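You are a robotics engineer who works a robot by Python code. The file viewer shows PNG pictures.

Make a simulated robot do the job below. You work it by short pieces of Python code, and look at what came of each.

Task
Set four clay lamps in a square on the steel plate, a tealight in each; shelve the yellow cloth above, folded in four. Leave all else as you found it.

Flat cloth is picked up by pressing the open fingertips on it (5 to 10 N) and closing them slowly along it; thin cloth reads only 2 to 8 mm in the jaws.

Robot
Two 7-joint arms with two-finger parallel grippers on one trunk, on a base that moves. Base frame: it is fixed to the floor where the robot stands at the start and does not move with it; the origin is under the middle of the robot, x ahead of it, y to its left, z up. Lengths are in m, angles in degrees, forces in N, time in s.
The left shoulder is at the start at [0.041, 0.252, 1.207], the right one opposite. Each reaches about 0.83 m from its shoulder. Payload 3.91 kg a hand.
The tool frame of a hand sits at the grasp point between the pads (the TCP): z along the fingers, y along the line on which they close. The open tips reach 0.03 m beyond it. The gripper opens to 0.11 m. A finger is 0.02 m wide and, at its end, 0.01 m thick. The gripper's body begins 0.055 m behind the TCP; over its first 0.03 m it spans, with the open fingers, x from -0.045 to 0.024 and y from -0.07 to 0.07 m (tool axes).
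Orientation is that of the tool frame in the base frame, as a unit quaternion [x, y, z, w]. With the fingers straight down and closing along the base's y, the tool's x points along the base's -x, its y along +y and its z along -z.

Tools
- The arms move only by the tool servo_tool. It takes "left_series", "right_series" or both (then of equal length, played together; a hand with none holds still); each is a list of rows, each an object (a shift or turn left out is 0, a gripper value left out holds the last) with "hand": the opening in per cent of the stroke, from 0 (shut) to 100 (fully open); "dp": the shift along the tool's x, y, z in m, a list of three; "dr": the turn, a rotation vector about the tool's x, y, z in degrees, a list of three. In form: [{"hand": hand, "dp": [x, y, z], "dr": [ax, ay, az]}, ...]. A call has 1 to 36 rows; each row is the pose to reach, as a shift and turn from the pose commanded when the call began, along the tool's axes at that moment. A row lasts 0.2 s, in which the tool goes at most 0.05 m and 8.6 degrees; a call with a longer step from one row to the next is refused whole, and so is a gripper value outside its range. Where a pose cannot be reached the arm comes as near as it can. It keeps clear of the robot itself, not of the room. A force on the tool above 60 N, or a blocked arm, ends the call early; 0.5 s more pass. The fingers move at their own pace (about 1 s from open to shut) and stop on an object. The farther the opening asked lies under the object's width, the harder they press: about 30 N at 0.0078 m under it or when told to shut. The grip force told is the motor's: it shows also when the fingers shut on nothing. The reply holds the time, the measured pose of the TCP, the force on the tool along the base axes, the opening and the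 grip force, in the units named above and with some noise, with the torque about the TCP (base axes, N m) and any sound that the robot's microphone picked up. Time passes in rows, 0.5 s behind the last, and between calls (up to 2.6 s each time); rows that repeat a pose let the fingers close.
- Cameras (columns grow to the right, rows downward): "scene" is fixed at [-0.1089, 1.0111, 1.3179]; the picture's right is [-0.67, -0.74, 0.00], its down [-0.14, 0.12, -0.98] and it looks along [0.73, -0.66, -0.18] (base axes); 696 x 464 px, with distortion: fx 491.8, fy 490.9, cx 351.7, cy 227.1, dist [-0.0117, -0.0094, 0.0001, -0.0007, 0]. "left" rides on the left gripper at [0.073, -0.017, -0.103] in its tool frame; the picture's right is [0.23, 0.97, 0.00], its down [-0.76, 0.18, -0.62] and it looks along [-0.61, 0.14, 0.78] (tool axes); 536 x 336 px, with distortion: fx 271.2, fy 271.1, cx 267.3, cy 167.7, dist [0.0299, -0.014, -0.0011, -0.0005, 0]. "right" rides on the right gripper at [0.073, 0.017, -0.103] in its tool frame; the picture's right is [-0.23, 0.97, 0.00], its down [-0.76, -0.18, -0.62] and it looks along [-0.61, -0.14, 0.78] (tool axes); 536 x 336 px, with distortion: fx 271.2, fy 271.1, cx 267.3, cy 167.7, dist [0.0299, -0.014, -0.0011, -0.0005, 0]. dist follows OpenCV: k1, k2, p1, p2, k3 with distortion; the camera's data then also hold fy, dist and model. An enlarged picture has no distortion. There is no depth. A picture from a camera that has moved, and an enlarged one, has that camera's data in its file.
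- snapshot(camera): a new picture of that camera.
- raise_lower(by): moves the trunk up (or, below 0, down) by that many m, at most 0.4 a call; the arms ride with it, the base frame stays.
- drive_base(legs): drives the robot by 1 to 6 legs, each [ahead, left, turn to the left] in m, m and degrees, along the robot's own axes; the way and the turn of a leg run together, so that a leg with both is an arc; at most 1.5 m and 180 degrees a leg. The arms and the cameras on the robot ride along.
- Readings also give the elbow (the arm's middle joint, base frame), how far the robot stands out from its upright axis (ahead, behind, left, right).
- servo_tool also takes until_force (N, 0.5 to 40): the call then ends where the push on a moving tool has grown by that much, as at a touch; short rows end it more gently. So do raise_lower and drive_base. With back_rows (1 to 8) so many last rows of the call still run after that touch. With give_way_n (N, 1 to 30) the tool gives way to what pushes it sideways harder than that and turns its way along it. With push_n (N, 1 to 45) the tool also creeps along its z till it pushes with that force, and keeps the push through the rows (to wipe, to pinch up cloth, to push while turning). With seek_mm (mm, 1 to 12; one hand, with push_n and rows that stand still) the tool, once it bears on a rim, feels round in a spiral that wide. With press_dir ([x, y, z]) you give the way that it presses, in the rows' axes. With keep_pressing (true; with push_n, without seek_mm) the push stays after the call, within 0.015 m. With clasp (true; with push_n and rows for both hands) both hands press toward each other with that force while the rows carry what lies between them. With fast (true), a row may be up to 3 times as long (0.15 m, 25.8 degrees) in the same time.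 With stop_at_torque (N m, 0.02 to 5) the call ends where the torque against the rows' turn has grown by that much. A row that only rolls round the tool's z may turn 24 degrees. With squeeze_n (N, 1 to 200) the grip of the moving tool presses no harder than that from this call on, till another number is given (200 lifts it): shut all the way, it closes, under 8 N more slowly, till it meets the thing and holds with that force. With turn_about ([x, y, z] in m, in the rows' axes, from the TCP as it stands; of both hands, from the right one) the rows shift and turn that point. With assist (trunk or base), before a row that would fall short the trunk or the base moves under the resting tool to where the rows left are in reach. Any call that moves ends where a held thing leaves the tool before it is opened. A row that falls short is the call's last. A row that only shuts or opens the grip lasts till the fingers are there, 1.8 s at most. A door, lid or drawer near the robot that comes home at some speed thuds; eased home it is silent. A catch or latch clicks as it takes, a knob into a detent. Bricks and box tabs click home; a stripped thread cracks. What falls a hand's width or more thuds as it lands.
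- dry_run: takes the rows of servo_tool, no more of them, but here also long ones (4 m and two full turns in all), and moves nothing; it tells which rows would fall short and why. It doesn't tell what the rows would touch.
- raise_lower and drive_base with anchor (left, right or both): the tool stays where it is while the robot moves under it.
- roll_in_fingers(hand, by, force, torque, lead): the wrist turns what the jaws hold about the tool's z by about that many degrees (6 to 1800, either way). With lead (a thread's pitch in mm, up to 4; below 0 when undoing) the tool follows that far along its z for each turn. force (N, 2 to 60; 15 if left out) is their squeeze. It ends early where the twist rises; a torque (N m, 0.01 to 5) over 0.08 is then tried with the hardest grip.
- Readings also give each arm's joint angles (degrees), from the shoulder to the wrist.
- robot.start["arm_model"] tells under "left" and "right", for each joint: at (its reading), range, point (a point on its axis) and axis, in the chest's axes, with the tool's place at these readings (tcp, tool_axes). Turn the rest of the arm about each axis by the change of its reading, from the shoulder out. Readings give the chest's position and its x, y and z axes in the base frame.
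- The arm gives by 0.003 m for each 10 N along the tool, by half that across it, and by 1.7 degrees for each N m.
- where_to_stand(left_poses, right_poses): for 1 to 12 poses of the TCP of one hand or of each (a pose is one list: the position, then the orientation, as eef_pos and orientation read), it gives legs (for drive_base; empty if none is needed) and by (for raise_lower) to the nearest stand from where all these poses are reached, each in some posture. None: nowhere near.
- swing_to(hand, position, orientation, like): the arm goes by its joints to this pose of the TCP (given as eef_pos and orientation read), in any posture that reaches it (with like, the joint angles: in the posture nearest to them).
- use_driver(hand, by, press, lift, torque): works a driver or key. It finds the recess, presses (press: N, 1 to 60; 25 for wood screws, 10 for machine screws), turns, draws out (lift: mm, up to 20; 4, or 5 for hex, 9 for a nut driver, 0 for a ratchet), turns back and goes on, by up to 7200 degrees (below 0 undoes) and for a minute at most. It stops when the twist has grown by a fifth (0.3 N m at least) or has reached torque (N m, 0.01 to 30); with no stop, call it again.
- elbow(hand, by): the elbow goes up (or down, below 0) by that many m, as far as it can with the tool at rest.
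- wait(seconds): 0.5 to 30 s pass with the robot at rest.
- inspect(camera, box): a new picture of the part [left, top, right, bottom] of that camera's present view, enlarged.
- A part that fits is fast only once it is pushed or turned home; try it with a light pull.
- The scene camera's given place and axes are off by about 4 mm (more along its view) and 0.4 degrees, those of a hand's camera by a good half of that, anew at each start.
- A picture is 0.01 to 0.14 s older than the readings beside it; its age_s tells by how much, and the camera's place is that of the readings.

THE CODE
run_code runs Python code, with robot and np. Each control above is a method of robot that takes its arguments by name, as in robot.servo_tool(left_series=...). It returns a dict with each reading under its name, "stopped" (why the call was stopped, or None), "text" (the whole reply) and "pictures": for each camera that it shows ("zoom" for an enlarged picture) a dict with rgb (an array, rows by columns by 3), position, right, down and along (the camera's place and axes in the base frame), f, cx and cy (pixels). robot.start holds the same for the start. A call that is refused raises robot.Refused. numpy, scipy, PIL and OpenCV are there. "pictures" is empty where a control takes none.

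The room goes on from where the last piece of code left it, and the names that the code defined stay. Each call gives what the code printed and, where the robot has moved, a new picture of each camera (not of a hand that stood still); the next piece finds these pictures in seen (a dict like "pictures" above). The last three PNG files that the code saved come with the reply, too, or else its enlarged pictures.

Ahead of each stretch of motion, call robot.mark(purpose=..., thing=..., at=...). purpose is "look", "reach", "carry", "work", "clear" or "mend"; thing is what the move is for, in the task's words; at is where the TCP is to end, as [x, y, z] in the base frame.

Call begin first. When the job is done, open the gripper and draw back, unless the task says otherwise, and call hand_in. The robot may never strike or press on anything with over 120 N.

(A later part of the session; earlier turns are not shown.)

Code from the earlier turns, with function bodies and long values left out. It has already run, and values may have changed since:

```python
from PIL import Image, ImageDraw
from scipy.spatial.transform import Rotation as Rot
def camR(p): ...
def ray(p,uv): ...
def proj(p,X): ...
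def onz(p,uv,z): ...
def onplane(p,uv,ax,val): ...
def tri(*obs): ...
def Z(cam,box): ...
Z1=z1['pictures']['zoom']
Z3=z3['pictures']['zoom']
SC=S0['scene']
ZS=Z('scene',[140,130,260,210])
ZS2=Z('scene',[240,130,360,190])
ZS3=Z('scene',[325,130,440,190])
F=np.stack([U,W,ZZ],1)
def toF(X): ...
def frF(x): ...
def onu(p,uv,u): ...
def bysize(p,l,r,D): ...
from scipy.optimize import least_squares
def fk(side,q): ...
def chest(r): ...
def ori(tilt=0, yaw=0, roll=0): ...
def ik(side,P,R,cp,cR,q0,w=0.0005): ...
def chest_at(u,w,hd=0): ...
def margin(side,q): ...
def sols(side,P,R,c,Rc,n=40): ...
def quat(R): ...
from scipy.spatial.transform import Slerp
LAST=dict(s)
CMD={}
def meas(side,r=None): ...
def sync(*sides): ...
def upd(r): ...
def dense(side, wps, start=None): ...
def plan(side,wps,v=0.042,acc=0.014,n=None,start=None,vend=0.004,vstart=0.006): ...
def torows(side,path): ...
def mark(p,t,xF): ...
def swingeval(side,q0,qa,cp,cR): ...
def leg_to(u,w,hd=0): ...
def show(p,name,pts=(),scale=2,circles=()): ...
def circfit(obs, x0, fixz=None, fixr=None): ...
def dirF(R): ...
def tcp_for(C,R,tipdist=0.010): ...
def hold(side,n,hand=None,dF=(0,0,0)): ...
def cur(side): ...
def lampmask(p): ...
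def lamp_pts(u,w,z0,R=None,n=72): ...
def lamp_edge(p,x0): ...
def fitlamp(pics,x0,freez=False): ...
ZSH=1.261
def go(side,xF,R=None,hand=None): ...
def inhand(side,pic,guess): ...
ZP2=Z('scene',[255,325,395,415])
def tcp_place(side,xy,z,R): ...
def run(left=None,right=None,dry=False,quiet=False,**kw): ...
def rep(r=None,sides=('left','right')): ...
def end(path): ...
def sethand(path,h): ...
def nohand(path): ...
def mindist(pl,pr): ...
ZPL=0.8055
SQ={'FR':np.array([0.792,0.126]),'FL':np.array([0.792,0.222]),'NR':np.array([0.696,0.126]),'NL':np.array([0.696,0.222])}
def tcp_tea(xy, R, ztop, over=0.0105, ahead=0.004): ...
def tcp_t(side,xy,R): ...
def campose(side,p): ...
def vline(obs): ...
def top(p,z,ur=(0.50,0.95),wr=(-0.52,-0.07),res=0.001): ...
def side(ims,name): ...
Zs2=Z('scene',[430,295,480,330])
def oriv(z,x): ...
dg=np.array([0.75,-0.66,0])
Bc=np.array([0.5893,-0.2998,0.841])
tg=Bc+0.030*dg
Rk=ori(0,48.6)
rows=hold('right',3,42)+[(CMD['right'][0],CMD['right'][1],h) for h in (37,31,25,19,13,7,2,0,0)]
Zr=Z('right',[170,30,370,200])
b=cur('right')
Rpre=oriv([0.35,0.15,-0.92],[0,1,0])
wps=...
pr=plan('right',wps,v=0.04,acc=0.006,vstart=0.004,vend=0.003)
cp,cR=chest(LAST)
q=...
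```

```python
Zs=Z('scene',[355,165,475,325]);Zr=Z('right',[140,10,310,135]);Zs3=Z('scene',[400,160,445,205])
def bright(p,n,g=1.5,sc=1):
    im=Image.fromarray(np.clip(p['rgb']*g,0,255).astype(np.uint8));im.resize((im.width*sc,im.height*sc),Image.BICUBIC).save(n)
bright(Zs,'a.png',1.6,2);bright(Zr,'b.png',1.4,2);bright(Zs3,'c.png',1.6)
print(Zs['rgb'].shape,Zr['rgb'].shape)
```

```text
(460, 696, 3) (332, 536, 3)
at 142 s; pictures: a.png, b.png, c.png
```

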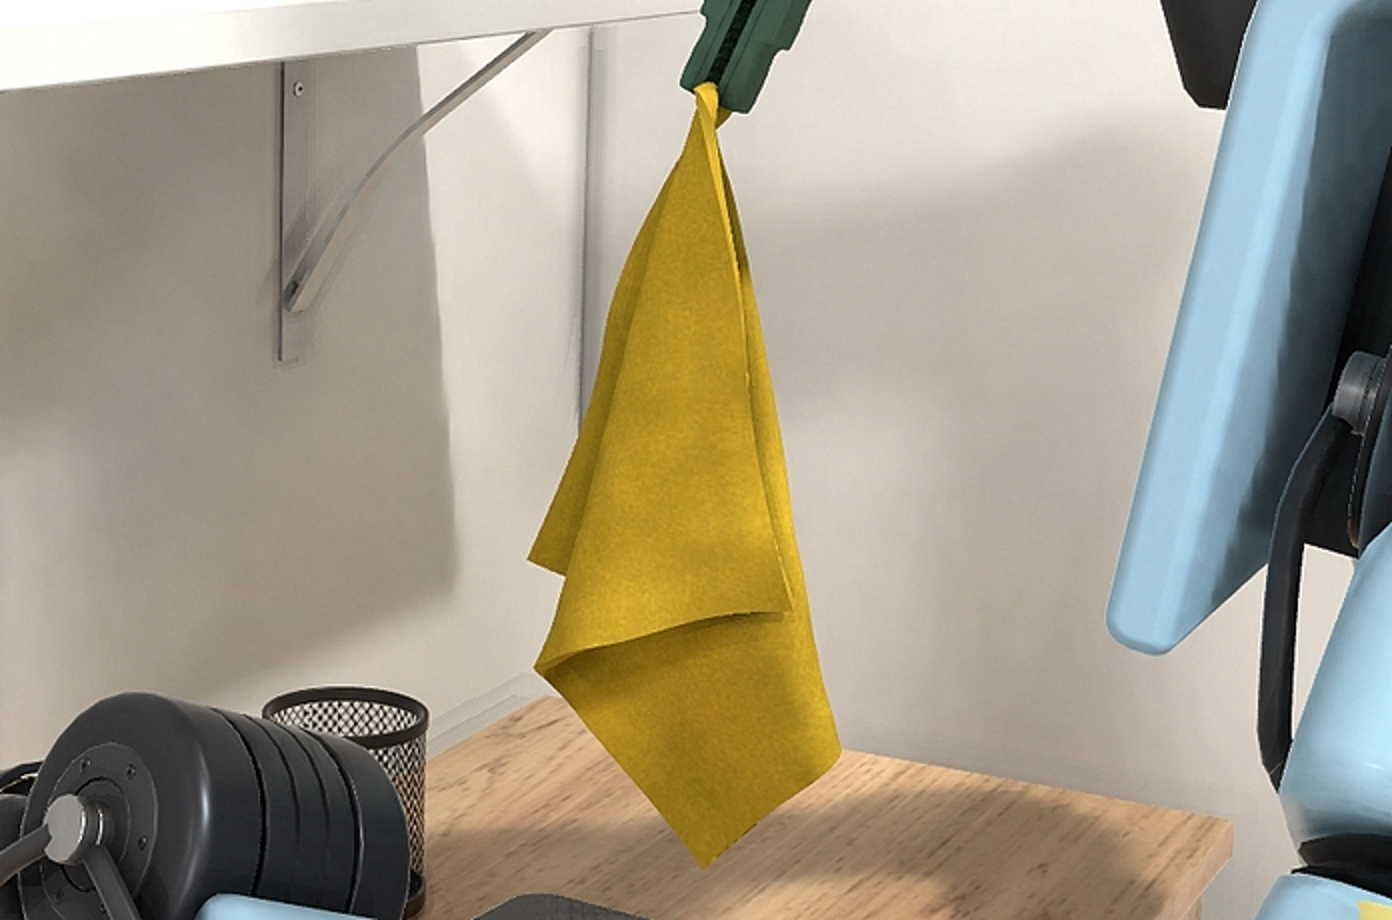

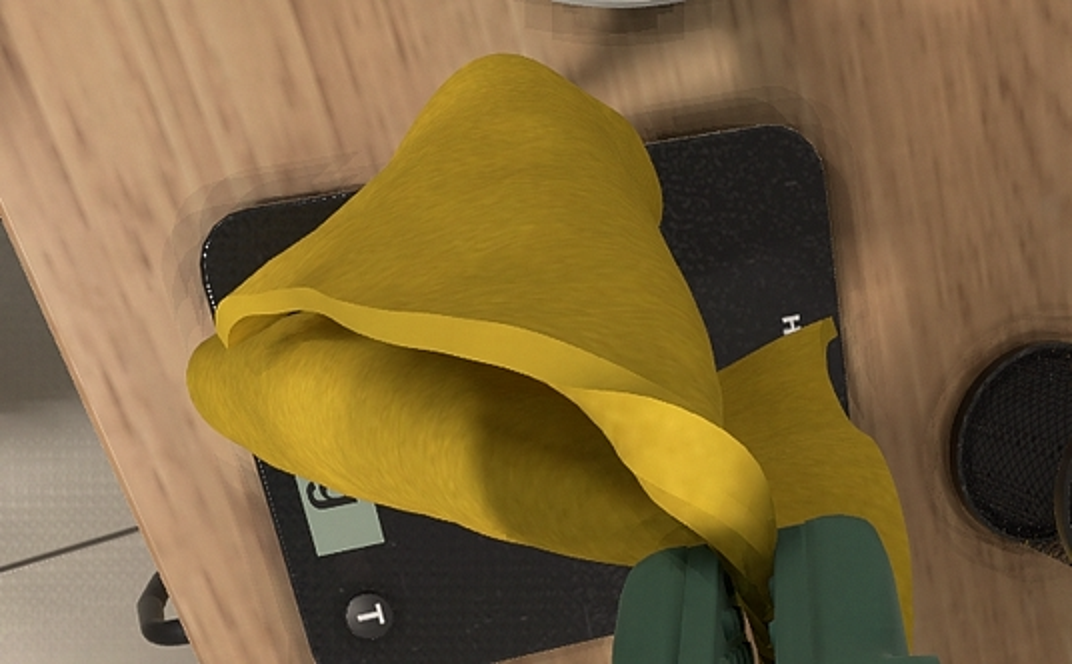

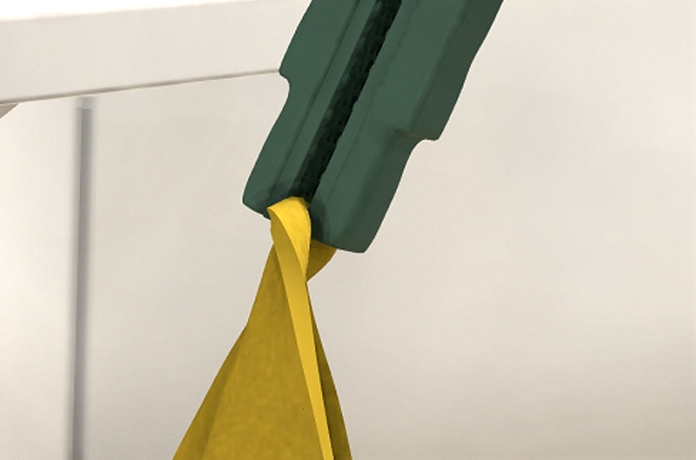

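```python
def zs_like(f,cx,cy): 
    return dict(position=SC['position'],right=SC['right'],down=SC['down'],along=SC['along'],f=f,cx=cx,cy=cy)
P,R=meas('right');tipc=toF(P+R@[0,0,0.03])
cal=[(ZP2,(190,216),[0.790,0.2205,ZPL+0.0245]),(ZP2,(318,135),[0.7925,0.126,ZPL+0.0245]),(ZP2,(376,275),[0.694,0.220,ZPL+0.0245]),(ZP2,(345,231),[0.7405,0.172,0.823]),
 (ZS,(490,144),[0.8125,0.374,ZSH+0.0245]),(ZS2,(254,186),[0.823,0.197,ZSH+0.0245]),(ZS2,(529,180),[0.7995,0.061,ZSH+0.0245]),(ZS3,(150,171),[0.828,-0.063,ZSH+0.0245]),(Z1,(301,161),[0.831,0.500,1.278]),(ZS2,(111,218),[0.813,0.285,1.278]),
 (Z3,(590,148),[0.5817,-0.4305,0.807]),(Z3,(404,111),[0.827,-0.440,0.807]),(Z3,(310,167),[0.831,-0.196,0.807]),(Zs3,(304,222),tipc)]
def adj(p,x):
    q=dict(p);Rr=Rot.from_rotvec(x[:3]).as_matrix()
    for k in ('right','down','along'): q[k]=Rr@p[k]
    q['position']=p['position']+x[3:];return q
def fres(x):
    o=[]
    for p,uv,X in cal:
        q=adj(p,x);k=np.linalg.norm(frF(X)-q['position'])/q['f']*1000;o+=list((proj(q,frF(X))[0]-uv)*k)
    return np.r_[o,x[3:]*1000/5]
XC=least_squares(fres,np.zeros(6),x_scale=0.005).x;print(np.degrees(XC[:3]),XC[3:],fres(XC).round(1))
def ZS_(box): return adj(Z('scene',box),XC)
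Zsc=adj(Zs,XC)
for n,a,b in [('P',(396,306),(114,172)),('Q',(264,280),(416,159)),('lobeL',(268,333),(250,28)),('lobeR',(420,376),(94,188))]:
    X,e=tri((Zsc,a),(Zr,b));print(n,toF(X),e,np.linalg.norm(toF(X)-tipc).round(3))
print('tip',tipc)
```

```text
[-0.5066  0.2516 -0.0318] [-0.0014 -0.0044 -0.0005] [ 0.2  2.  -2.9  2.   0.6  1.1  1.9 -5.1  0.7 -0.3  2.2  0.  -0.1  0.
 -1.9 -0.2 -1.5 -0.5  0.9 -0.7  0.1 -0.2  0.6 -0.6  0.3  0.1 -0.8  2.4
 -0.3 -0.9 -0.1]
P [0.5707 0.0032 1.0265] [0.0002, 0.0002] 0.2
Q [ 0.701  -0.0275  1.0222] [0.0005, 0.0005] 0.213
lobeL [0.6522 0.0442 1.0005] [0.0067, 0.0067] 0.229
lobeR [ 0.5549 -0.0075  0.9699] [0.0021, 0.0021] 0.258
tip [ 0.6197 -0.0167  1.2191]
at 142 s; pictures: none, as the robot has not moved
```

```python
az=np.radians(165)
Rpre2=oriv([0.33,0.2,-0.92],[np.cos(az),np.sin(az),0])
tg=[0.605,0.01,1.265]
pr=plan('right',[(tg,Rpre2)],v=0.036,acc=0.006,vstart=0.004,vend=0.003)
if run(right=pr,dry=True):
    mark('carry','yellow cloth',tg);r=run(right=pr)
```

```text
dry 18 every row is in reach
t 146.1 stopped None
right F [0.6053 0.0105 1.2642] force [-0.2, 0.3, -0.6] w 0.0039 gf 30.6 q [133.3, 49.1, -75.6, 115.1, 105.4, -94.2, 88.4] elb [ 0.44 -0.29  1.31]
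at 146 s; pictures: scene, right
```

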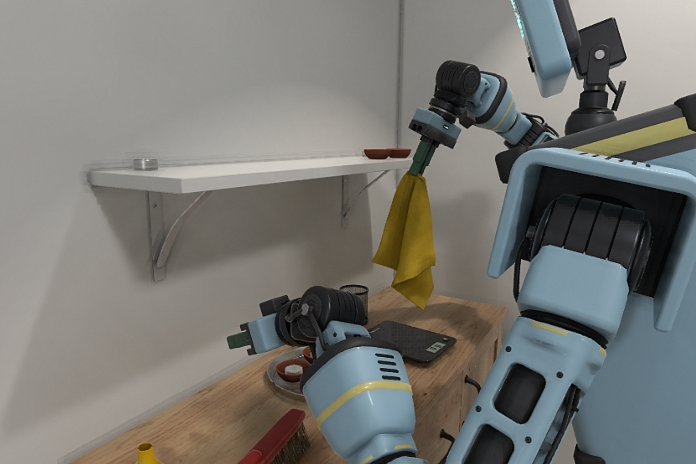

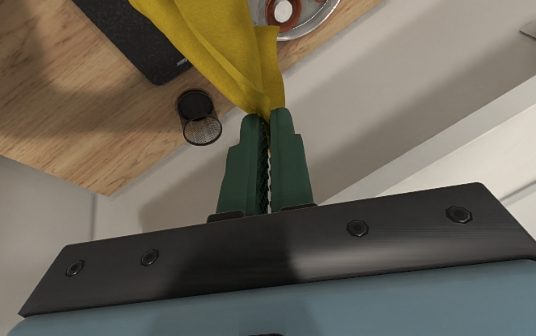

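```python
Zs=ZS_([335,160,475,325]);Zr=Z('right',[130,0,400,170])
bright(Zs,'a.png',1.5,2);bright(Zr,'b.png',1.4,2)
```

```text
at 148 s; pictures: a.png, b.png
```

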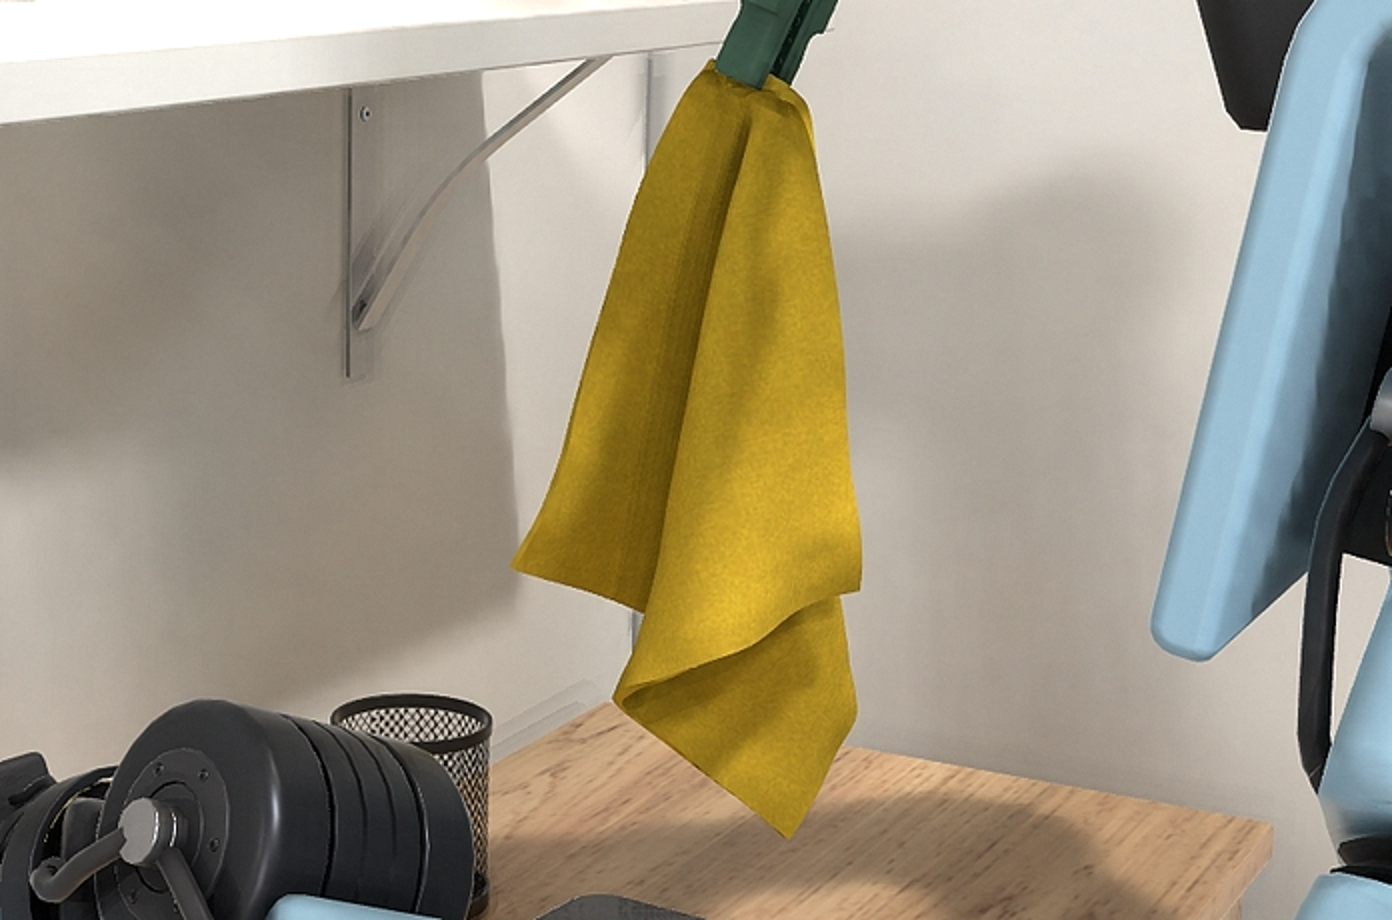

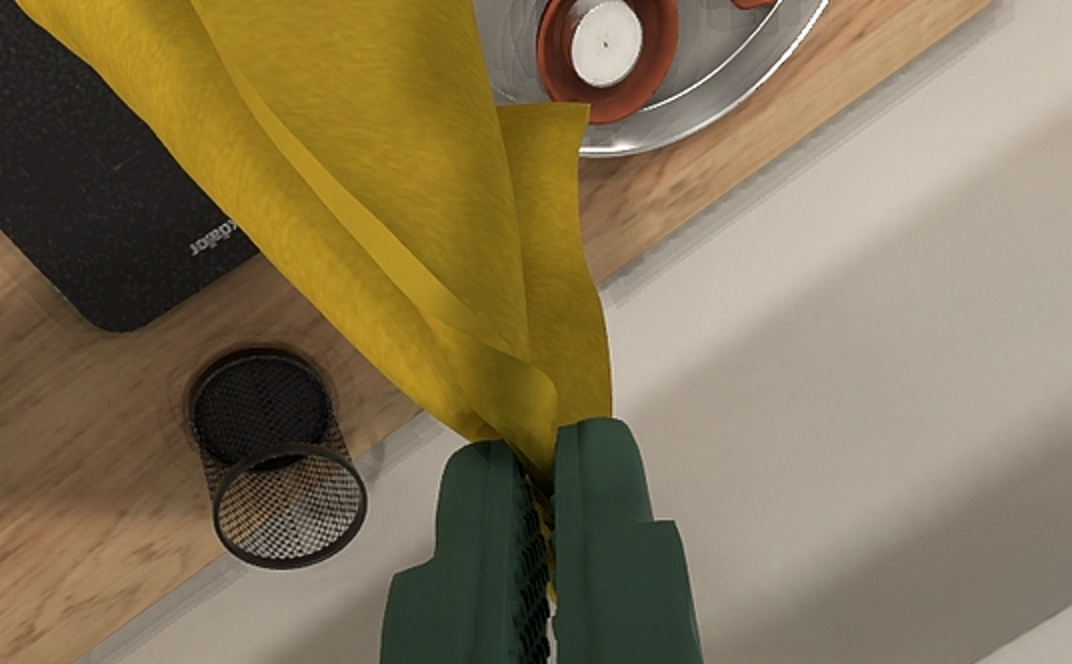

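```python
def line3(o1,o2):
    ns=[]
    for p,a,b in (o1,o2):
        _,v1=ray(p,a);_,v2=ray(p,b);n=np.cross(v1,v2);ns.append(n/np.linalg.norm(n))
    d=np.cross(*ns);return toF(d/np.linalg.norm(d)),np.linalg.norm(d)
Q,e=tri((Zs,(255.5,283.5)),(Zr,(294.5,51.5)));Q=toF(Q);print('Q',Q,e)
dl,sn=line3((Zs,(255.5,283.5),(321.5,305.5)),(Zr,(294.5,51.5),(249,53)));print('lower edge',dl,sn)
du,sn=line3((Zs,(255.5,283.5),(281,232)),(Zr,(294.5,51.5),(289,95)));print('upper edge',du,sn)
P,R=meas('right');tipR=toF(P+R@[0,0,0.03]);print(tipR,np.linalg.norm(tipR-Q))
if dl@(tipR-Q)[:3]*0+dl[:2]@(tipR-Q)[:2]<0: dl=-dl
if du[2]<0: du=-du
nq=np.cross(dl,du);nq/=np.linalg.norm(nq);print('normal',nq,'angle',np.degrees(np.arccos(dl@du)))
```

```text
Q [0.6845 0.0723 1.0476] [0.0002, 0.0002]
lower edge [0.4028 0.8329 0.3795] 0.9097504176197279
upper edge [-0.3364 -0.2672  0.903 ] 0.5011417088724874
[0.6152 0.0166 1.2365] 0.2087882711563984
normal [-0.8536  0.4914 -0.1726] angle 89.1238392253491
at 148 s; pictures: none, as the robot has not moved
```

```python
dl=-np.abs(dl)
zg=np.array([-0.22,-0.90,-0.38]);zg/=np.linalg.norm(zg);Rg=oriv(zg,-du)
G=Q+0.005*dl+0.017*du
def RLf(t,yaw=-8): 
    t=np.radians(t);y=np.radians(yaw);return oriv([np.sin(t)*np.cos(y),np.sin(y),-np.cos(t)*np.cos(y)],[0,1,0])
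def RRf(t,yaw=25): 
    t=np.radians(t);y=np.radians(yaw);return oriv([np.sin(t)*np.cos(y),np.sin(y),-np.cos(t)*np.cos(y)],[0,-1,0])
wl=[(G-0.07*zg,Rg),(G,Rg),([0.62,0.17,1.17],Slerp([0,1],Rot.from_matrix([Rg,RLf(55)]))(0.5).as_matrix()),([0.61,0.25,1.33],RLf(55)),([0.64,0.26,1.50],RLf(75)),([0.74,0.26,1.50],RLf(75)),([0.86,0.26,1.41],RLf(65)),([0.74,0.26,1.30],RLf(55))]
wr=[([0.605,0.03,1.29],Slerp([0,1],Rot.from_matrix([Rpre2,RRf(55)]))(0.5).as_matrix()),([0.61,0.06,1.33],RRf(55)),([0.64,0.06,1.50],RRf(75)),([0.74,0.06,1.50],RRf(75)),([0.86,0.06,1.41],RRf(65)),([0.74,0.06,1.30],RRf(55))]
cp,cR=chest(LAST)
def simik(side,wps,every=4):
    q=np.array(LAST[side+'_joint angles']);pp=plan(side,wps)
    for i,(P,R,h) in enumerate(pp):
        q,e,el=ik(side,P,R,cp,cR,q)
        if i%every==0 or i==len(pp)-1: print(side,toF(P).round(2),q.round(0),round(e,3),toF(el).round(2))
    return pp
pl=simik('left',wl);pr=simik('right',wr)
run(left=pl,dry=True);run(right=pr,dry=True)
```

```text
left [0.7  0.43 1.  ] [ 28.  32. -14. 129.  16. -63.  22.] 0.0 [0.3  0.61 0.93]
left [0.7  0.35 1.03] [ 38.  37. -23. 125.  39. -53.   5.] 0.0 [0.34 0.63 0.96]
left [0.7  0.26 1.05] [ 53.  33. -34. 114.  70. -51. -25.] 0.0 [0.41 0.61 0.99]
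left [0.69 0.17 1.07] [ 67.  19. -39.  94.  93. -66. -55.] 0.0 [0.48 0.53 1.01]
left [0.67 0.08 1.08] [ 74.   6. -46.  84.  91. -70. -62.] 0.0 [0.51 0.46 1.03]
left [0.63 0.15 1.15] [ 82.  18. -48. 115.  67. -79. -28.] 0.0 [0.52 0.53 1.08]
left [0.61 0.21 1.25] [ 103.   19.  -49.  124.   61. -103.  -12.] 0.0 [0.55 0.53 1.19]
left [0.62 0.25 1.38] [ 124.   19.  -53.  117.   58. -113.  -16.] 0.0 [0.53 0.53 1.31]
left [0.7  0.26 1.5 ] [132.  18. -55.  95.  47. -97. -34.] 0.0 [0.52 0.53 1.35]
left [0.84 0.26 1.42] [124.  13. -59.  72.  45. -80. -44.] 0.0 [0.54 0.5  1.31]
left [0.76 0.26 1.32] [115.  21. -60. 100.  49. -94. -29.] 0.0 [0.54 0.54 1.26]
left [0.74 0.26 1.3 ] [114.  22. -60. 104.  50. -97. -26.] 0.0 [0.54 0.55 1.25]
right [0.61 0.01 1.27] [133.  49. -76. 116. 105. -94.  87.] 0.0 [ 0.44 -0.29  1.32]
right [0.61 0.02 1.28] [135.  47. -75. 120.  98. -95.  68.] 0.0 [ 0.44 -0.28  1.32]
right [0.61 0.03 1.29] [136.  48. -74. 125.  90. -92.  46.] 0.0 [ 0.44 -0.29  1.33]
right [0.61 0.04 1.3 ] [136.  49. -73. 128.  84. -86.  21.] 0.0 [ 0.44 -0.29  1.33]
right [0.61 0.05 1.32] [135.  51. -71. 129.  81. -77.  -6.] 0.0 [ 0.43 -0.3   1.32]
right [0.63 0.06 1.43] [141.  48. -68. 118.  78. -74. -26.] 0.0 [ 0.43 -0.29  1.35]
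right [0.74 0.06 1.49] [138.  38. -71.  93.  72. -63. -44.] 0.0 [ 0.47 -0.24  1.35]
right [0.83 0.06 1.38] [128.  35. -74.  84.  76. -59. -49.] 0.0 [ 0.5  -0.22  1.31]
right [0.75 0.06 1.31] [125.  45. -76. 108.  73. -63. -33.] 0.0 [ 0.47 -0.27  1.29]
right [0.74 0.06 1.3 ] [125.  46. -76. 109.  73. -63. -32.] 0.0 [ 0.47 -0.28  1.28]
dry 43 every row is in reach
dry 34 every row is in reach
at 148 s; pictures: scene
```

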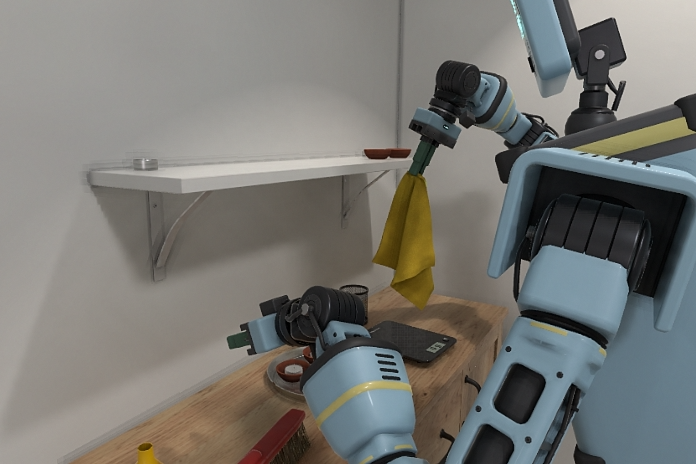

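```python
zg=np.array([-0.14,-0.96,-0.23]);zg/=np.linalg.norm(zg);Rg=oriv(zg,-du)
G=Q+0.005*dl+0.017*du
# centre the fingers on the flap at half the depth
yg=toF(Rg[:,1]);G=G+yg*((Q+0.018*dl+0.017*du-G)@yg)
pre=G-0.055*zg
print(G,pre,pre-0.19*zg)
pl=plan('left',[(G-0.12*zg+[-0.02,0,0],Slerp([0,1],Rot.from_matrix([CMD['left'][1],Rg]))(0.85).as_matrix(),55,0.05),(pre,Rg,55)],v=0.042,acc=0.01)
print([ (toF(P-0.19*R[:,2]).round(2)).tolist() for P,R,h in pl[::3]])
if run(left=pl,dry=True):
    mark('reach','yellow cloth',pre);r=run(left=pl)
    Zl=Z('left',[130,40,400,230]);Zr=Z('right',[200,0,400,130])
    show(Zl,'a.png',pts=[Q,G,G+0.03*zg]);show(Zr,'b.png',pts=[Q,G,G+0.03*zg])
```

```text
[0.6729 0.0644 1.0599] [0.6807 0.1174 1.0726] [0.7073 0.3003 1.1164]
[[0.53, 0.47, 1.08], [0.53, 0.46, 1.09], [0.56, 0.45, 1.1], [0.6, 0.42, 1.11], [0.65, 0.37, 1.13], [0.7, 0.32, 1.12]]
dry 18 every row is in reach
t 151.9 stopped None
left F [0.6807 0.1191 1.072 ] force [0.0, -0.1, -1.1] w 0.06 gf 0.1 q [69.4, 13.2, -45.4, 85.8, 104.0, -62.0, -71.1] elb [0.49 0.5  1.02]
at 152 s; pictures: scene, left, a.png, b.png
```

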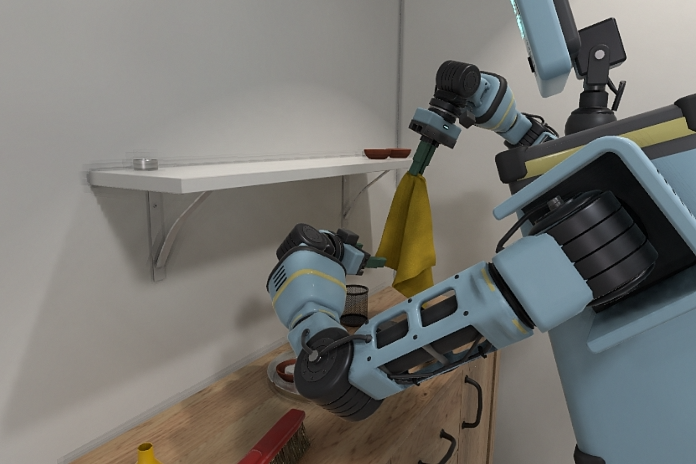

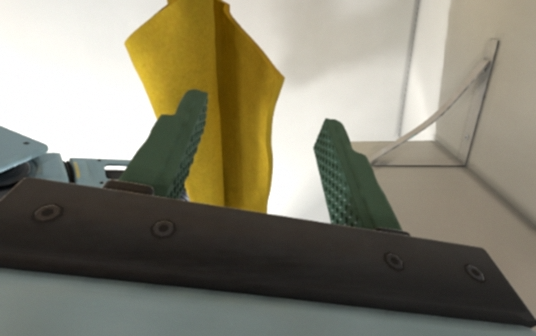

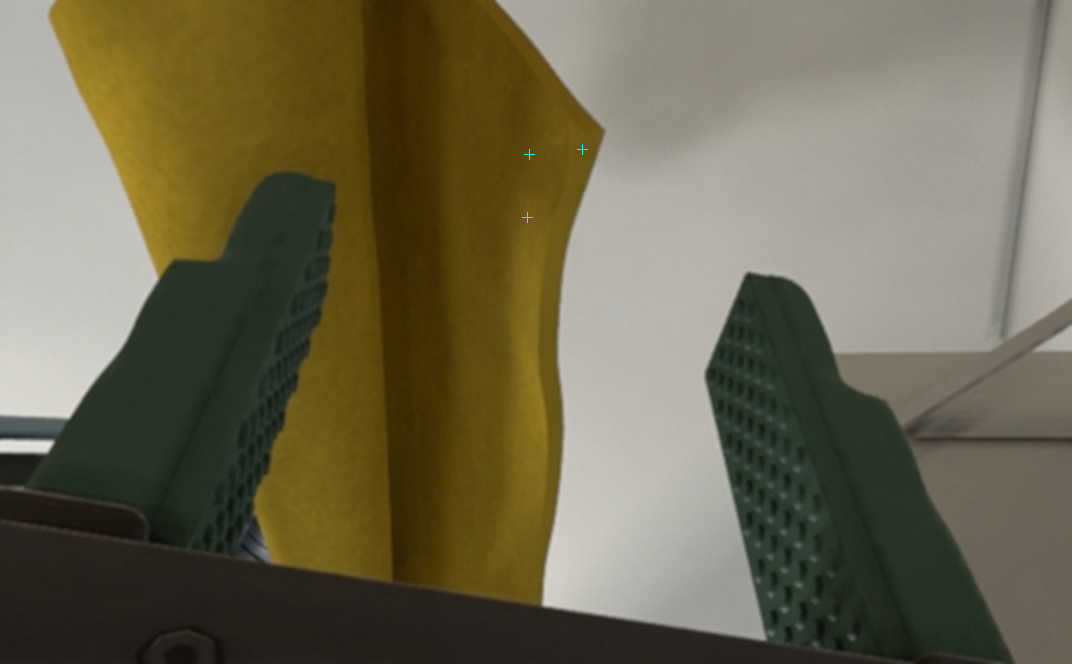

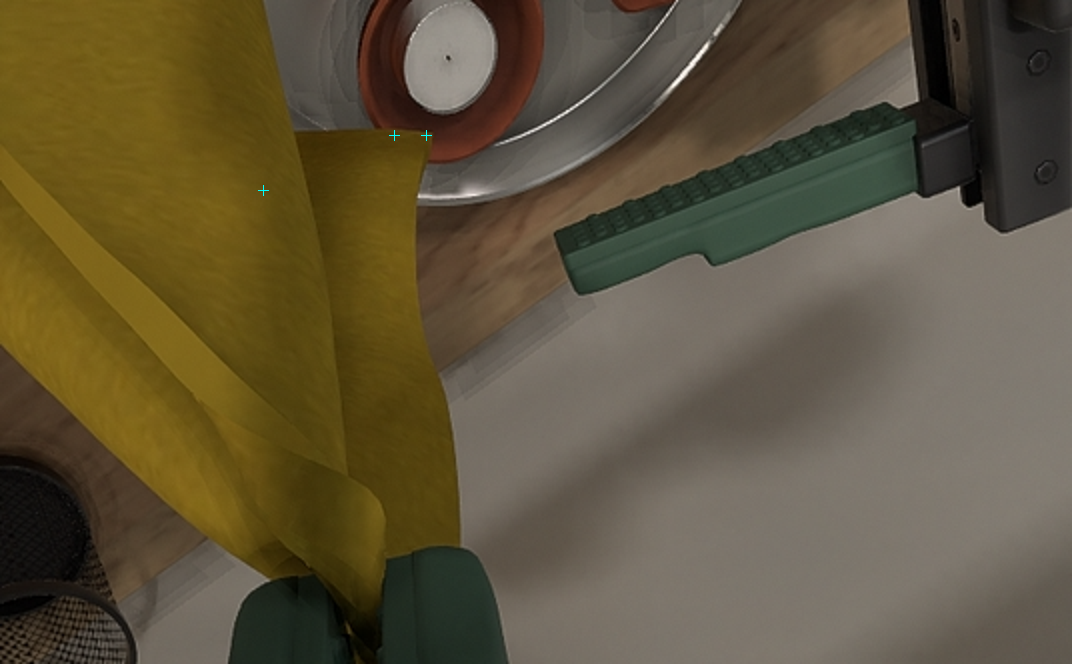

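```python
Q2,e=tri((Zl,(302,65)),(Zr,(216,65)));Q2=toF(Q2);print(Q2,e)
G2=G+(Q2-Q)*0.7
pl=plan('left',[(G2,Rg,45)],v=0.02,acc=0.006,vend=0.003)
pl+=[(pl[-1][0],Rg,h) for h in (25,0,0)]
mark('reach','yellow cloth',G2);r=run(left=pl,squeeze_n=200)
Zl=Z('left',[130,20,400,210]);Zr=Z('right',[200,0,400,130])
```

```text
[0.6877 0.0744 1.0441] [0.0009, 0.0009]
t 154.5 stopped None
left F [0.6762 0.063  1.0599] force [0.2, -0.6, -1.2] w 0.0026 gf 30.2 q [69.5, 6.2, -48.1, 80.9, 100.4, -58.7, -72.1] elb [0.5  0.46 1.01]
at 156 s; pictures: scene, left, 233_zoom.png, 234_zoom.png
```

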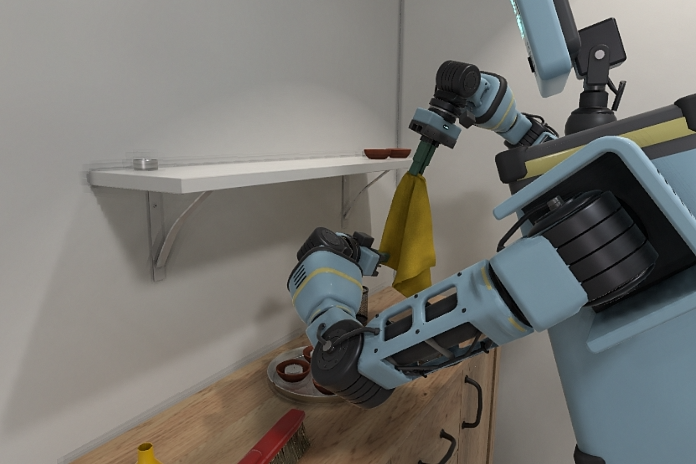

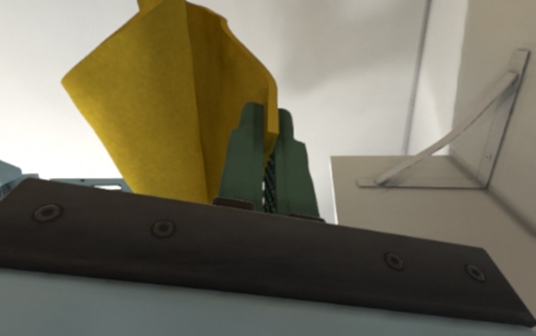

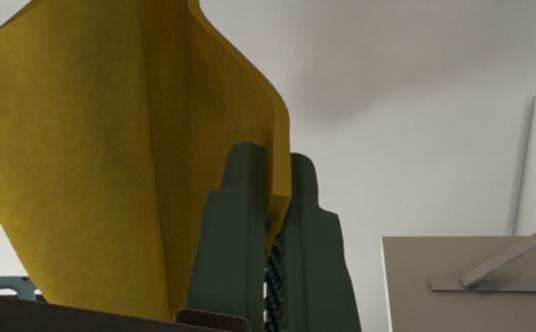

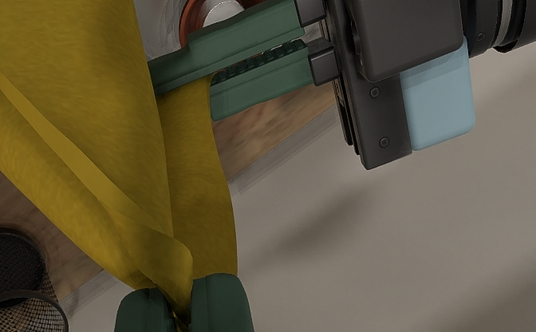

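```python
def tipF(P,R): return toF(P+R@[0,0,0.03])
def from_tip(t,R): return frF(t)-R@[0,0,0.03]
def shelfclear(P,R):
    pts=[([0,0,0.02],0.02),([0,0,-0.03],0.022),([0,0.04,-0.075],0.045),([0,-0.04,-0.075],0.045),([0.073,0,-0.108],0.028),([0,0,-0.13],0.055),([0,0,-0.19],0.06)]
    o=[]
    for c,rr in pts:
        x=toF(P+R@np.array(c));d=np.maximum(np.maximum([0.722,-0.36,1.238]-x,x-[0.95,0.56,1.262]),0);o.append(np.linalg.norm(d)-rr)
    return min(o)
def slack(pl,pr):
    o=[]
    for (P,R,_),(P2,R2,_) in zip(pl,pr):
        t=P2+R2@[0,0,0.028]
        o.append((round(float(np.linalg.norm(P+R@[-0.01,0,0.028]-t)),3),round(float(np.linalg.norm(P+R@[-0.01,0,-0.003]-t)),3)))
    return o
PL0,RL0=CMD['left'];PR0,RR0=CMD['right']
tl0=tipF(PL0,RL0);tr0=tipF(PR0,RR0)
RL1=RLf(68,-10);RR1=RRf(68,33);tr1=np.array([0.66,-0.005,1.485]);rel0=tl0-tr0;rel1=np.array([0,0.185,0])
N=30;pl=[];pr=[]
sL=Slerp([0,1],Rot.from_matrix([RL0,RL1]));sR=Slerp([0,1],Rot.from_matrix([RR0,RR1]))
sm=lambda x:(lambda y:y*y*(3-2*y))(np.clip(x,0,1))
for i in range(1,N+1):
    x=i/N;a=sm(x/0.85);h=sm((x-0.15)/0.85)
    d=rel0/np.linalg.norm(rel0)*(1-a)+rel1/np.linalg.norm(rel1)*a;d/=np.linalg.norm(d)
    Ln=np.linalg.norm(rel0)*(1-a)+0.185*a-0.018*np.sin(np.pi*a)
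    tr=tr0+(tr1-tr0)*np.array([h**3,h,h])
    Ra=sL(a).as_matrix();Rb=sR(sm(x)).as_matrix()
    pl.append((from_tip(tr+d*Ln,Ra),Ra,None));pr.append((from_tip(tr,Rb),Rb,None))
print('now',slack([(PL0,RL0,0)],[(PR0,RR0,0)]));print(slack(pl,pr)[::2])
print([round(shelfclear(P,R),3) for P,R,_ in pl][::2]);print([round(shelfclear(P,R),3) for P,R,_ in pr][::2]);print(mindist(pl,pr)[::2])
def steps(p): return max(np.linalg.norm(a[0]-b[0]) for a,b in zip(p[:-1],p[1:])).round(3),max(np.degrees(Rot.from_matrix(a[1].T@b[1]).magnitude()) for a,b in zip(p[:-1],p[1:])).round(1)
print(steps(pl),steps(pr))
ok=run(left=pl,right=pr,dry=True)
```

```text
now [(0.185, 0.185)]
[(0.185, 0.184), (0.182, 0.182), (0.178, 0.178), (0.174, 0.174), (0.169, 0.17), (0.165, 0.169), (0.163, 0.17), (0.163, 0.173), (0.166, 0.176), (0.169, 0.179), (0.173, 0.182), (0.175, 0.184), (0.176, 0.185), (0.177, 0.185), (0.177, 0.185)]
[np.float64(0.075), np.float64(0.067), np.float64(0.057), np.float64(0.047), np.float64(0.037), np.float64(0.028), np.float64(0.05), np.float64(0.066), np.float64(0.084), np.float64(0.116), np.float64(0.15), np.float64(0.178), np.float64(0.198), np.float64(0.21), np.float64(0.217)]
[np.float64(0.09), np.float64(0.09), np.float64(0.091), np.float64(0.091), np.float64(0.092), np.float64(0.095), np.float64(0.102), np.float64(0.113), np.float64(0.129), np.float64(0.147), np.float64(0.165), np.float64(0.182), np.float64(0.198), np.float64(0.209), np.float64(0.216)]
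[0.2, 0.2, 0.19, 0.18, 0.16, 0.15, 0.14, 0.14, 0.15, 0.16, 0.17, 0.18, 0.18, 0.19, 0.19]
(np.float64(0.029), np.float64(5.2)) (np.float64(0.014), np.float64(6.7))
dry 30 every row is in reach
at 156 s; pictures: scene
```

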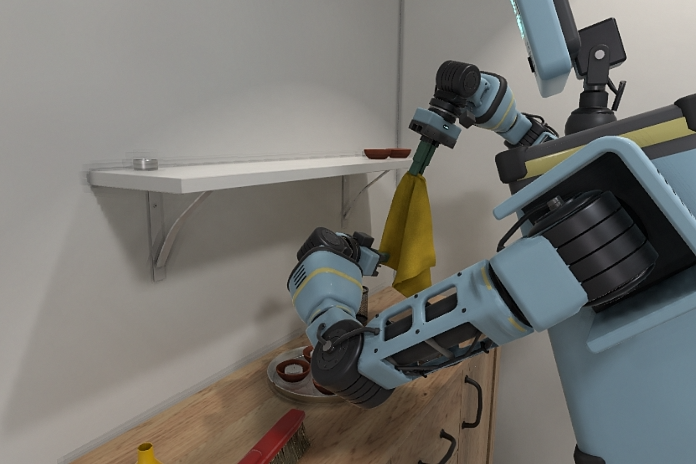

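```python
bump=lambda i:frF([-0.025*np.sin(np.pi*min(1,(i+1)/24))**2,0,0])
pl2=[(P+bump(i),R,h) for i,(P,R,h) in enumerate(pl)];pr2=[(P+bump(i),R,h) for i,(P,R,h) in enumerate(pr)]
print(min(shelfclear(P,R) for P,R,_ in pl2))
if run(left=pl2,right=pr2,dry=True):
    mark('carry','yellow cloth',toF(pr2[-1][0]));r=run(left=pl2,right=pr2)
    print(tipF(*meas('left')),tipF(*meas('right')))
```

```text
0.04788188250852837
dry 30 every row is in reach
t 162.0 stopped None
left F [0.6331 0.1861 1.4935] force [-0.2, 0.4, -0.9] w 0.003 gf 30.1 q [143.4, 12.0, -63.4, 94.0, 61.4, -98.8, -20.1] elb [0.48 0.49 1.41]
right F [ 0.637  -0.0218  1.4961] force [-0.5, -0.1, 0.0] w 0.0039 gf 30.0 q [136.4, 54.2, -57.9, 104.3, 93.2, -71.7, -50.4] elb [ 0.41 -0.32  1.33]
[0.6605 0.1809 1.4824] [ 0.6603 -0.0055  1.4866]
at 162 s; pictures: scene, right, left
```

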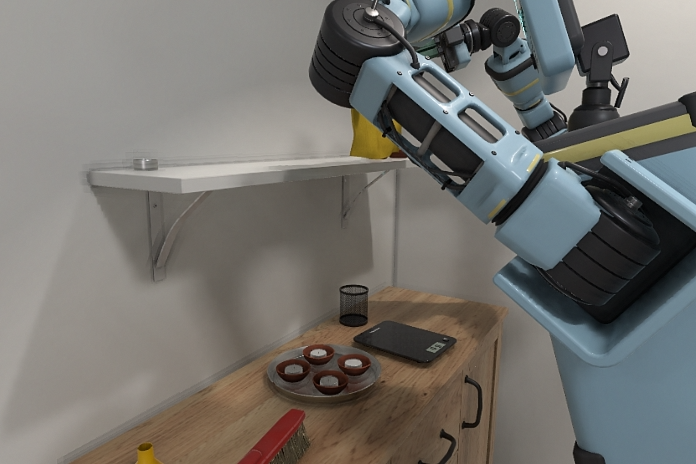

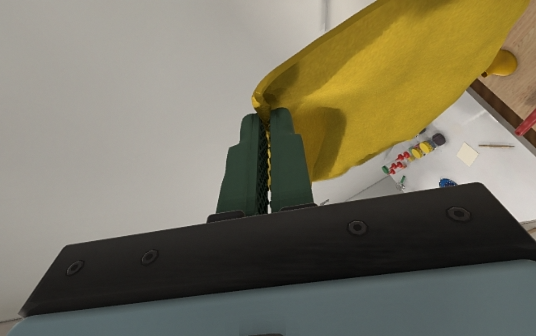

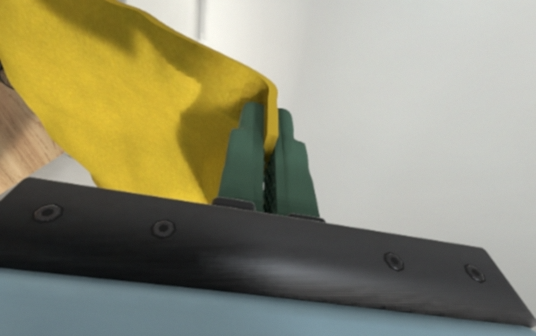

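```python
Zp=ZS_([262,335,388,410]);Zs=ZS_([325,95,425,175]);Lc=robot.snapshot(camera='left')['pictures']['left'];Rc_=robot.snapshot(camera='right')['pictures']['right']
show(Zp,'a.png',scale=1,circles=[(*SQ[k],ZPL+0.0232,0.0365) for k in SQ])
pts=[[u,w,z] for u in (0.675,) for w in (-0.04,0.2) for z in (1.262,1.28,1.30,1.35)]
show(Zs,'b.png',scale=1,pts=pts)
def rotview(p,pts):
    im=Image.fromarray(p['rgb']).resize((804,504));d=ImageDraw.Draw(im)
    for X in pts:
        u,v=proj(p,frF(X))[0]*1.5;d.line([u-5,v,u+5,v],fill=(0,255,255));d.line([u,v-5,u,v+5],fill=(0,255,255))
    return im
side([rotview(Lc,pts),rotview(Rc_,pts)],'c.png')
```

```text
at 163 s; pictures: a.png, b.png, c.png
```

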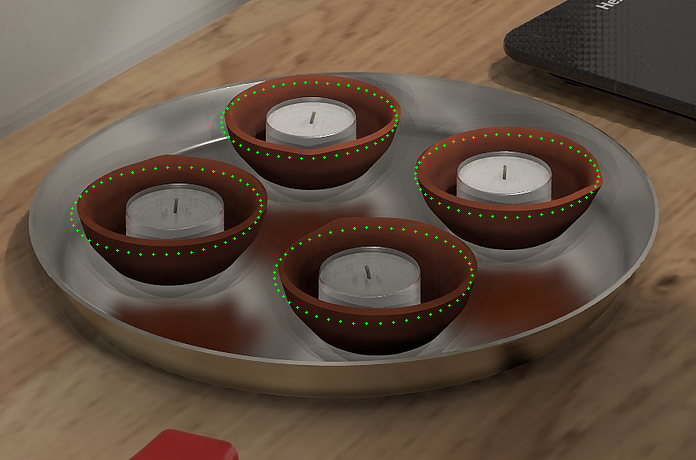

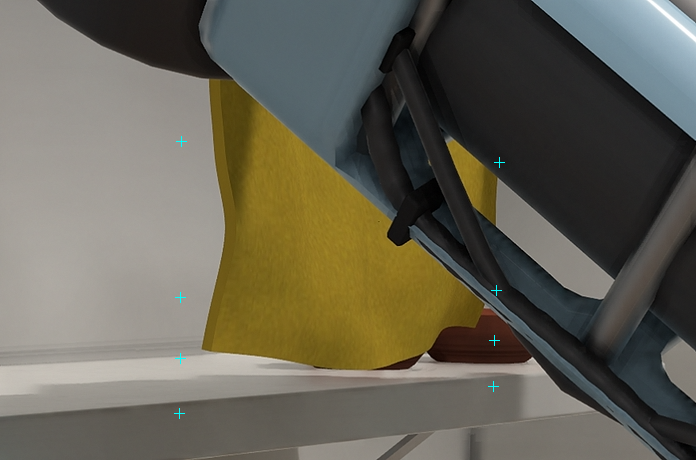

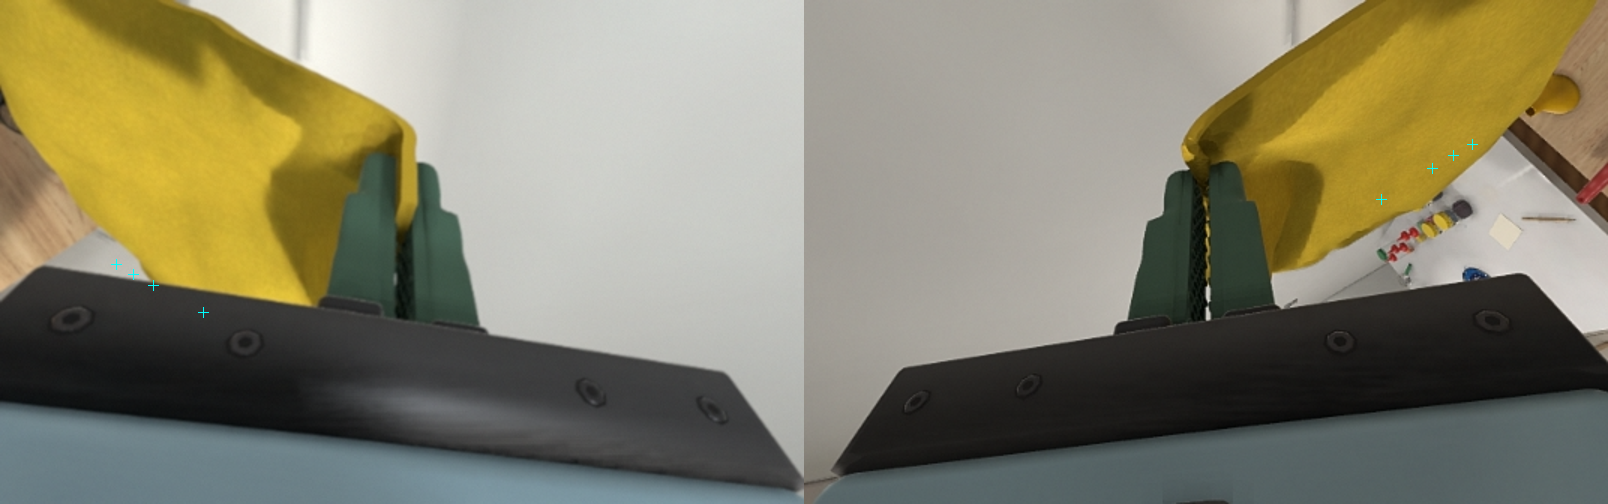

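```python
def both(wps,v=0.02,acc=0.004,**k):
    # wps: (u, z, tilt) of the fingertips
    wl=[(toF(from_tip([u,WL,z],RLf(t,-10))),RLf(t,-10),None,0.025) for u,z,t in wps]
    wr=[(toF(from_tip([u,WR,z],RRf(t,33))),RRf(t,33),None,0.025) for u,z,t in wps]
    a=plan('left',wl,v=v,acc=acc,**k);b=plan('right',wr,v=v,acc=acc,n=len(a),**k);a=plan('left',wl,v=v,acc=acc,n=len(b),**k)
    return a,b
WL,WR=0.181,-0.005
pl,pr=both([(0.722,1.474,66),(0.765,1.447,62),(0.848,1.358,55)],v=0.018,vstart=0.003,vend=0.003)
print(len(pl),len(pr),min(shelfclear(P,R) for P,R,_ in pl+pr))
if run(left=pl,right=pr,dry=True):
    mark('work','yellow cloth',toF(pr[-1][0]));r=run(left=pl,right=pr)
    print(tipF(*meas('left')),tipF(*meas('right')))
    Zs=ZS_([265,95,395,185])
```

```text
18 18 0.068743294170078
dry 18 every row is in reach
t 167.2 stopped None
left F [0.8222 0.1861 1.3767] force [0.5, 0.8, 0.5] w 0.003 gf 29.8 q [128.8, 6.3, -69.8, 66.2, 58.8, -80.7, -36.8] elb [0.53 0.46 1.34]
right F [ 0.8261 -0.0206  1.3717] force [-0.2, -0.4, 0.3] w 0.0039 gf 30.1 q [122.3, 41.2, -65.1, 76.8, 92.5, -64.2, -68.5] elb [ 0.48 -0.26  1.29]
[0.8464 0.1808 1.3597] [ 0.8468 -0.0044  1.3573]
at 168 s; pictures: scene, right, left, 247_zoom.png
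```

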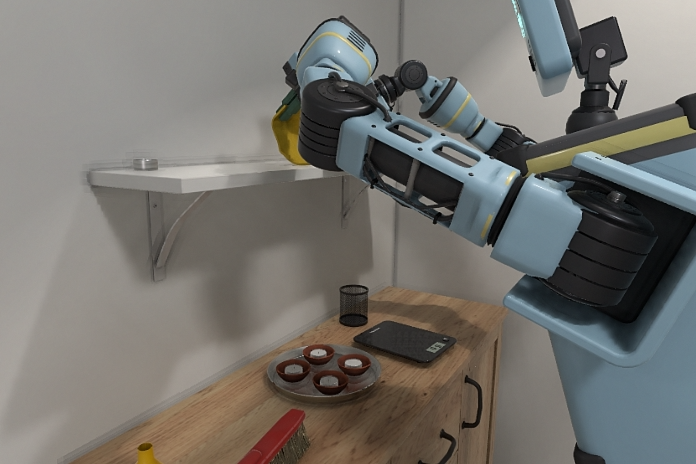

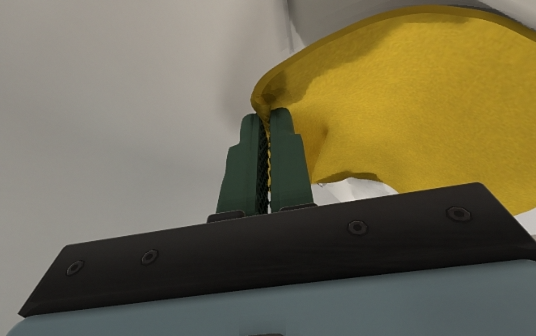

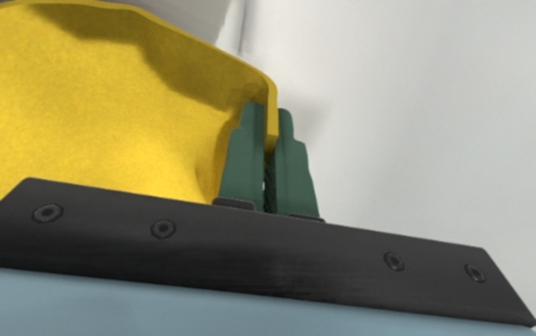

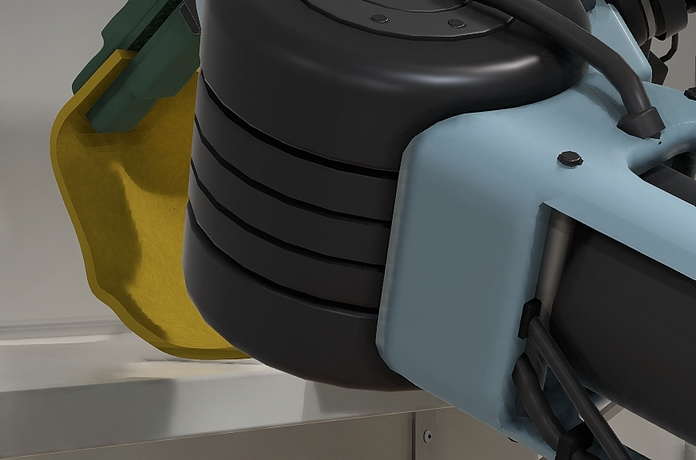

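```python
def onw(p,uv,w):
    o,v=ray(p,uv);o=toF(o);v=toF(v);return o+v*(w-o[1])/v[1]
tr=[(133,56),(100,82),(70,110),(54,140),(58,175),(75,225),(93,285),(120,312),(150,340),(185,354),(245,355)]
for w in (0.198,0.205):
    X=np.array([onw(Zs,uv,w) for uv in tr]);Ls_=np.r_[0,np.cumsum(np.linalg.norm(np.diff(X,axis=0),axis=1))]
    print(w,X[[0,3,6,9,10]],Ls_[-1],'bottom edge u',X[-1,0]-(0.243-Ls_[-1]))
```

```text
0.198 [[0.8129 0.198  1.3779]
 [0.8537 0.198  1.3459]
 [0.8349 0.198  1.2886]
 [0.7889 0.198  1.2626]
 [0.7597 0.198  1.2633]] 0.19606770956509878 bottom edge u 0.7127828879486579
0.205 [[0.8074 0.205  1.3774]
 [0.8478 0.205  1.3457]
 [0.8292 0.205  1.2889]
 [0.7836 0.205  1.2631]
 [0.7546 0.205  1.2638]] 0.19434845658241331 bottom edge u 0.7059966920949402
at 168 s; pictures: none, as the robot has not moved
```

```python
pl,pr=both([(0.880,1.352,55),(0.872,1.322,58),(0.812,1.305,62)],v=0.014,vstart=0.003,vend=0.003)
print(len(pl),len(pr),min(shelfclear(P,R) for P,R,_ in pl+pr),[toF(P+R@[0,0,0.03])[[0,2]].round(3).tolist() for P,R,_ in pl])
if run(left=pl,right=pr,dry=True):
    mark('work','yellow cloth',toF(pr[-1][0]));r=run(left=pl,right=pr)
    print(tipF(*meas('left')),tipF(*meas('right')))
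    Zs=ZS_([255,115,385,200])
```

```text
12 12 0.004457150791326914 [[0.851, 1.359], [0.859, 1.357], [0.871, 1.353], [0.877, 1.342], [0.873, 1.33], [0.864, 1.321], [0.852, 1.316], [0.84, 1.313], [0.83, 1.31], [0.822, 1.308], [0.816, 1.306], [0.812, 1.305]]
dry 12 every row is in reach
t 170.3 stopped None
left F [0.7879 0.1873 1.3182] force [0.1, 0.4, 0.9] w 0.003 gf 30.0 q [123.0, 14.2, -74.5, 89.5, 48.4, -80.6, -21.6] elb [0.54 0.5  1.3 ]
right F [ 0.7914 -0.0221  1.3177] force [0.1, -0.5, 0.3] w 0.0039 gf 29.8 q [114.9, 52.6, -66.8, 97.6, 85.1, -51.7, -60.8] elb [ 0.45 -0.3   1.25]
[0.814  0.182  1.3042] [ 0.8136 -0.0057  1.3059]
at 170 s; pictures: scene, right, left, 251_zoom.png
```

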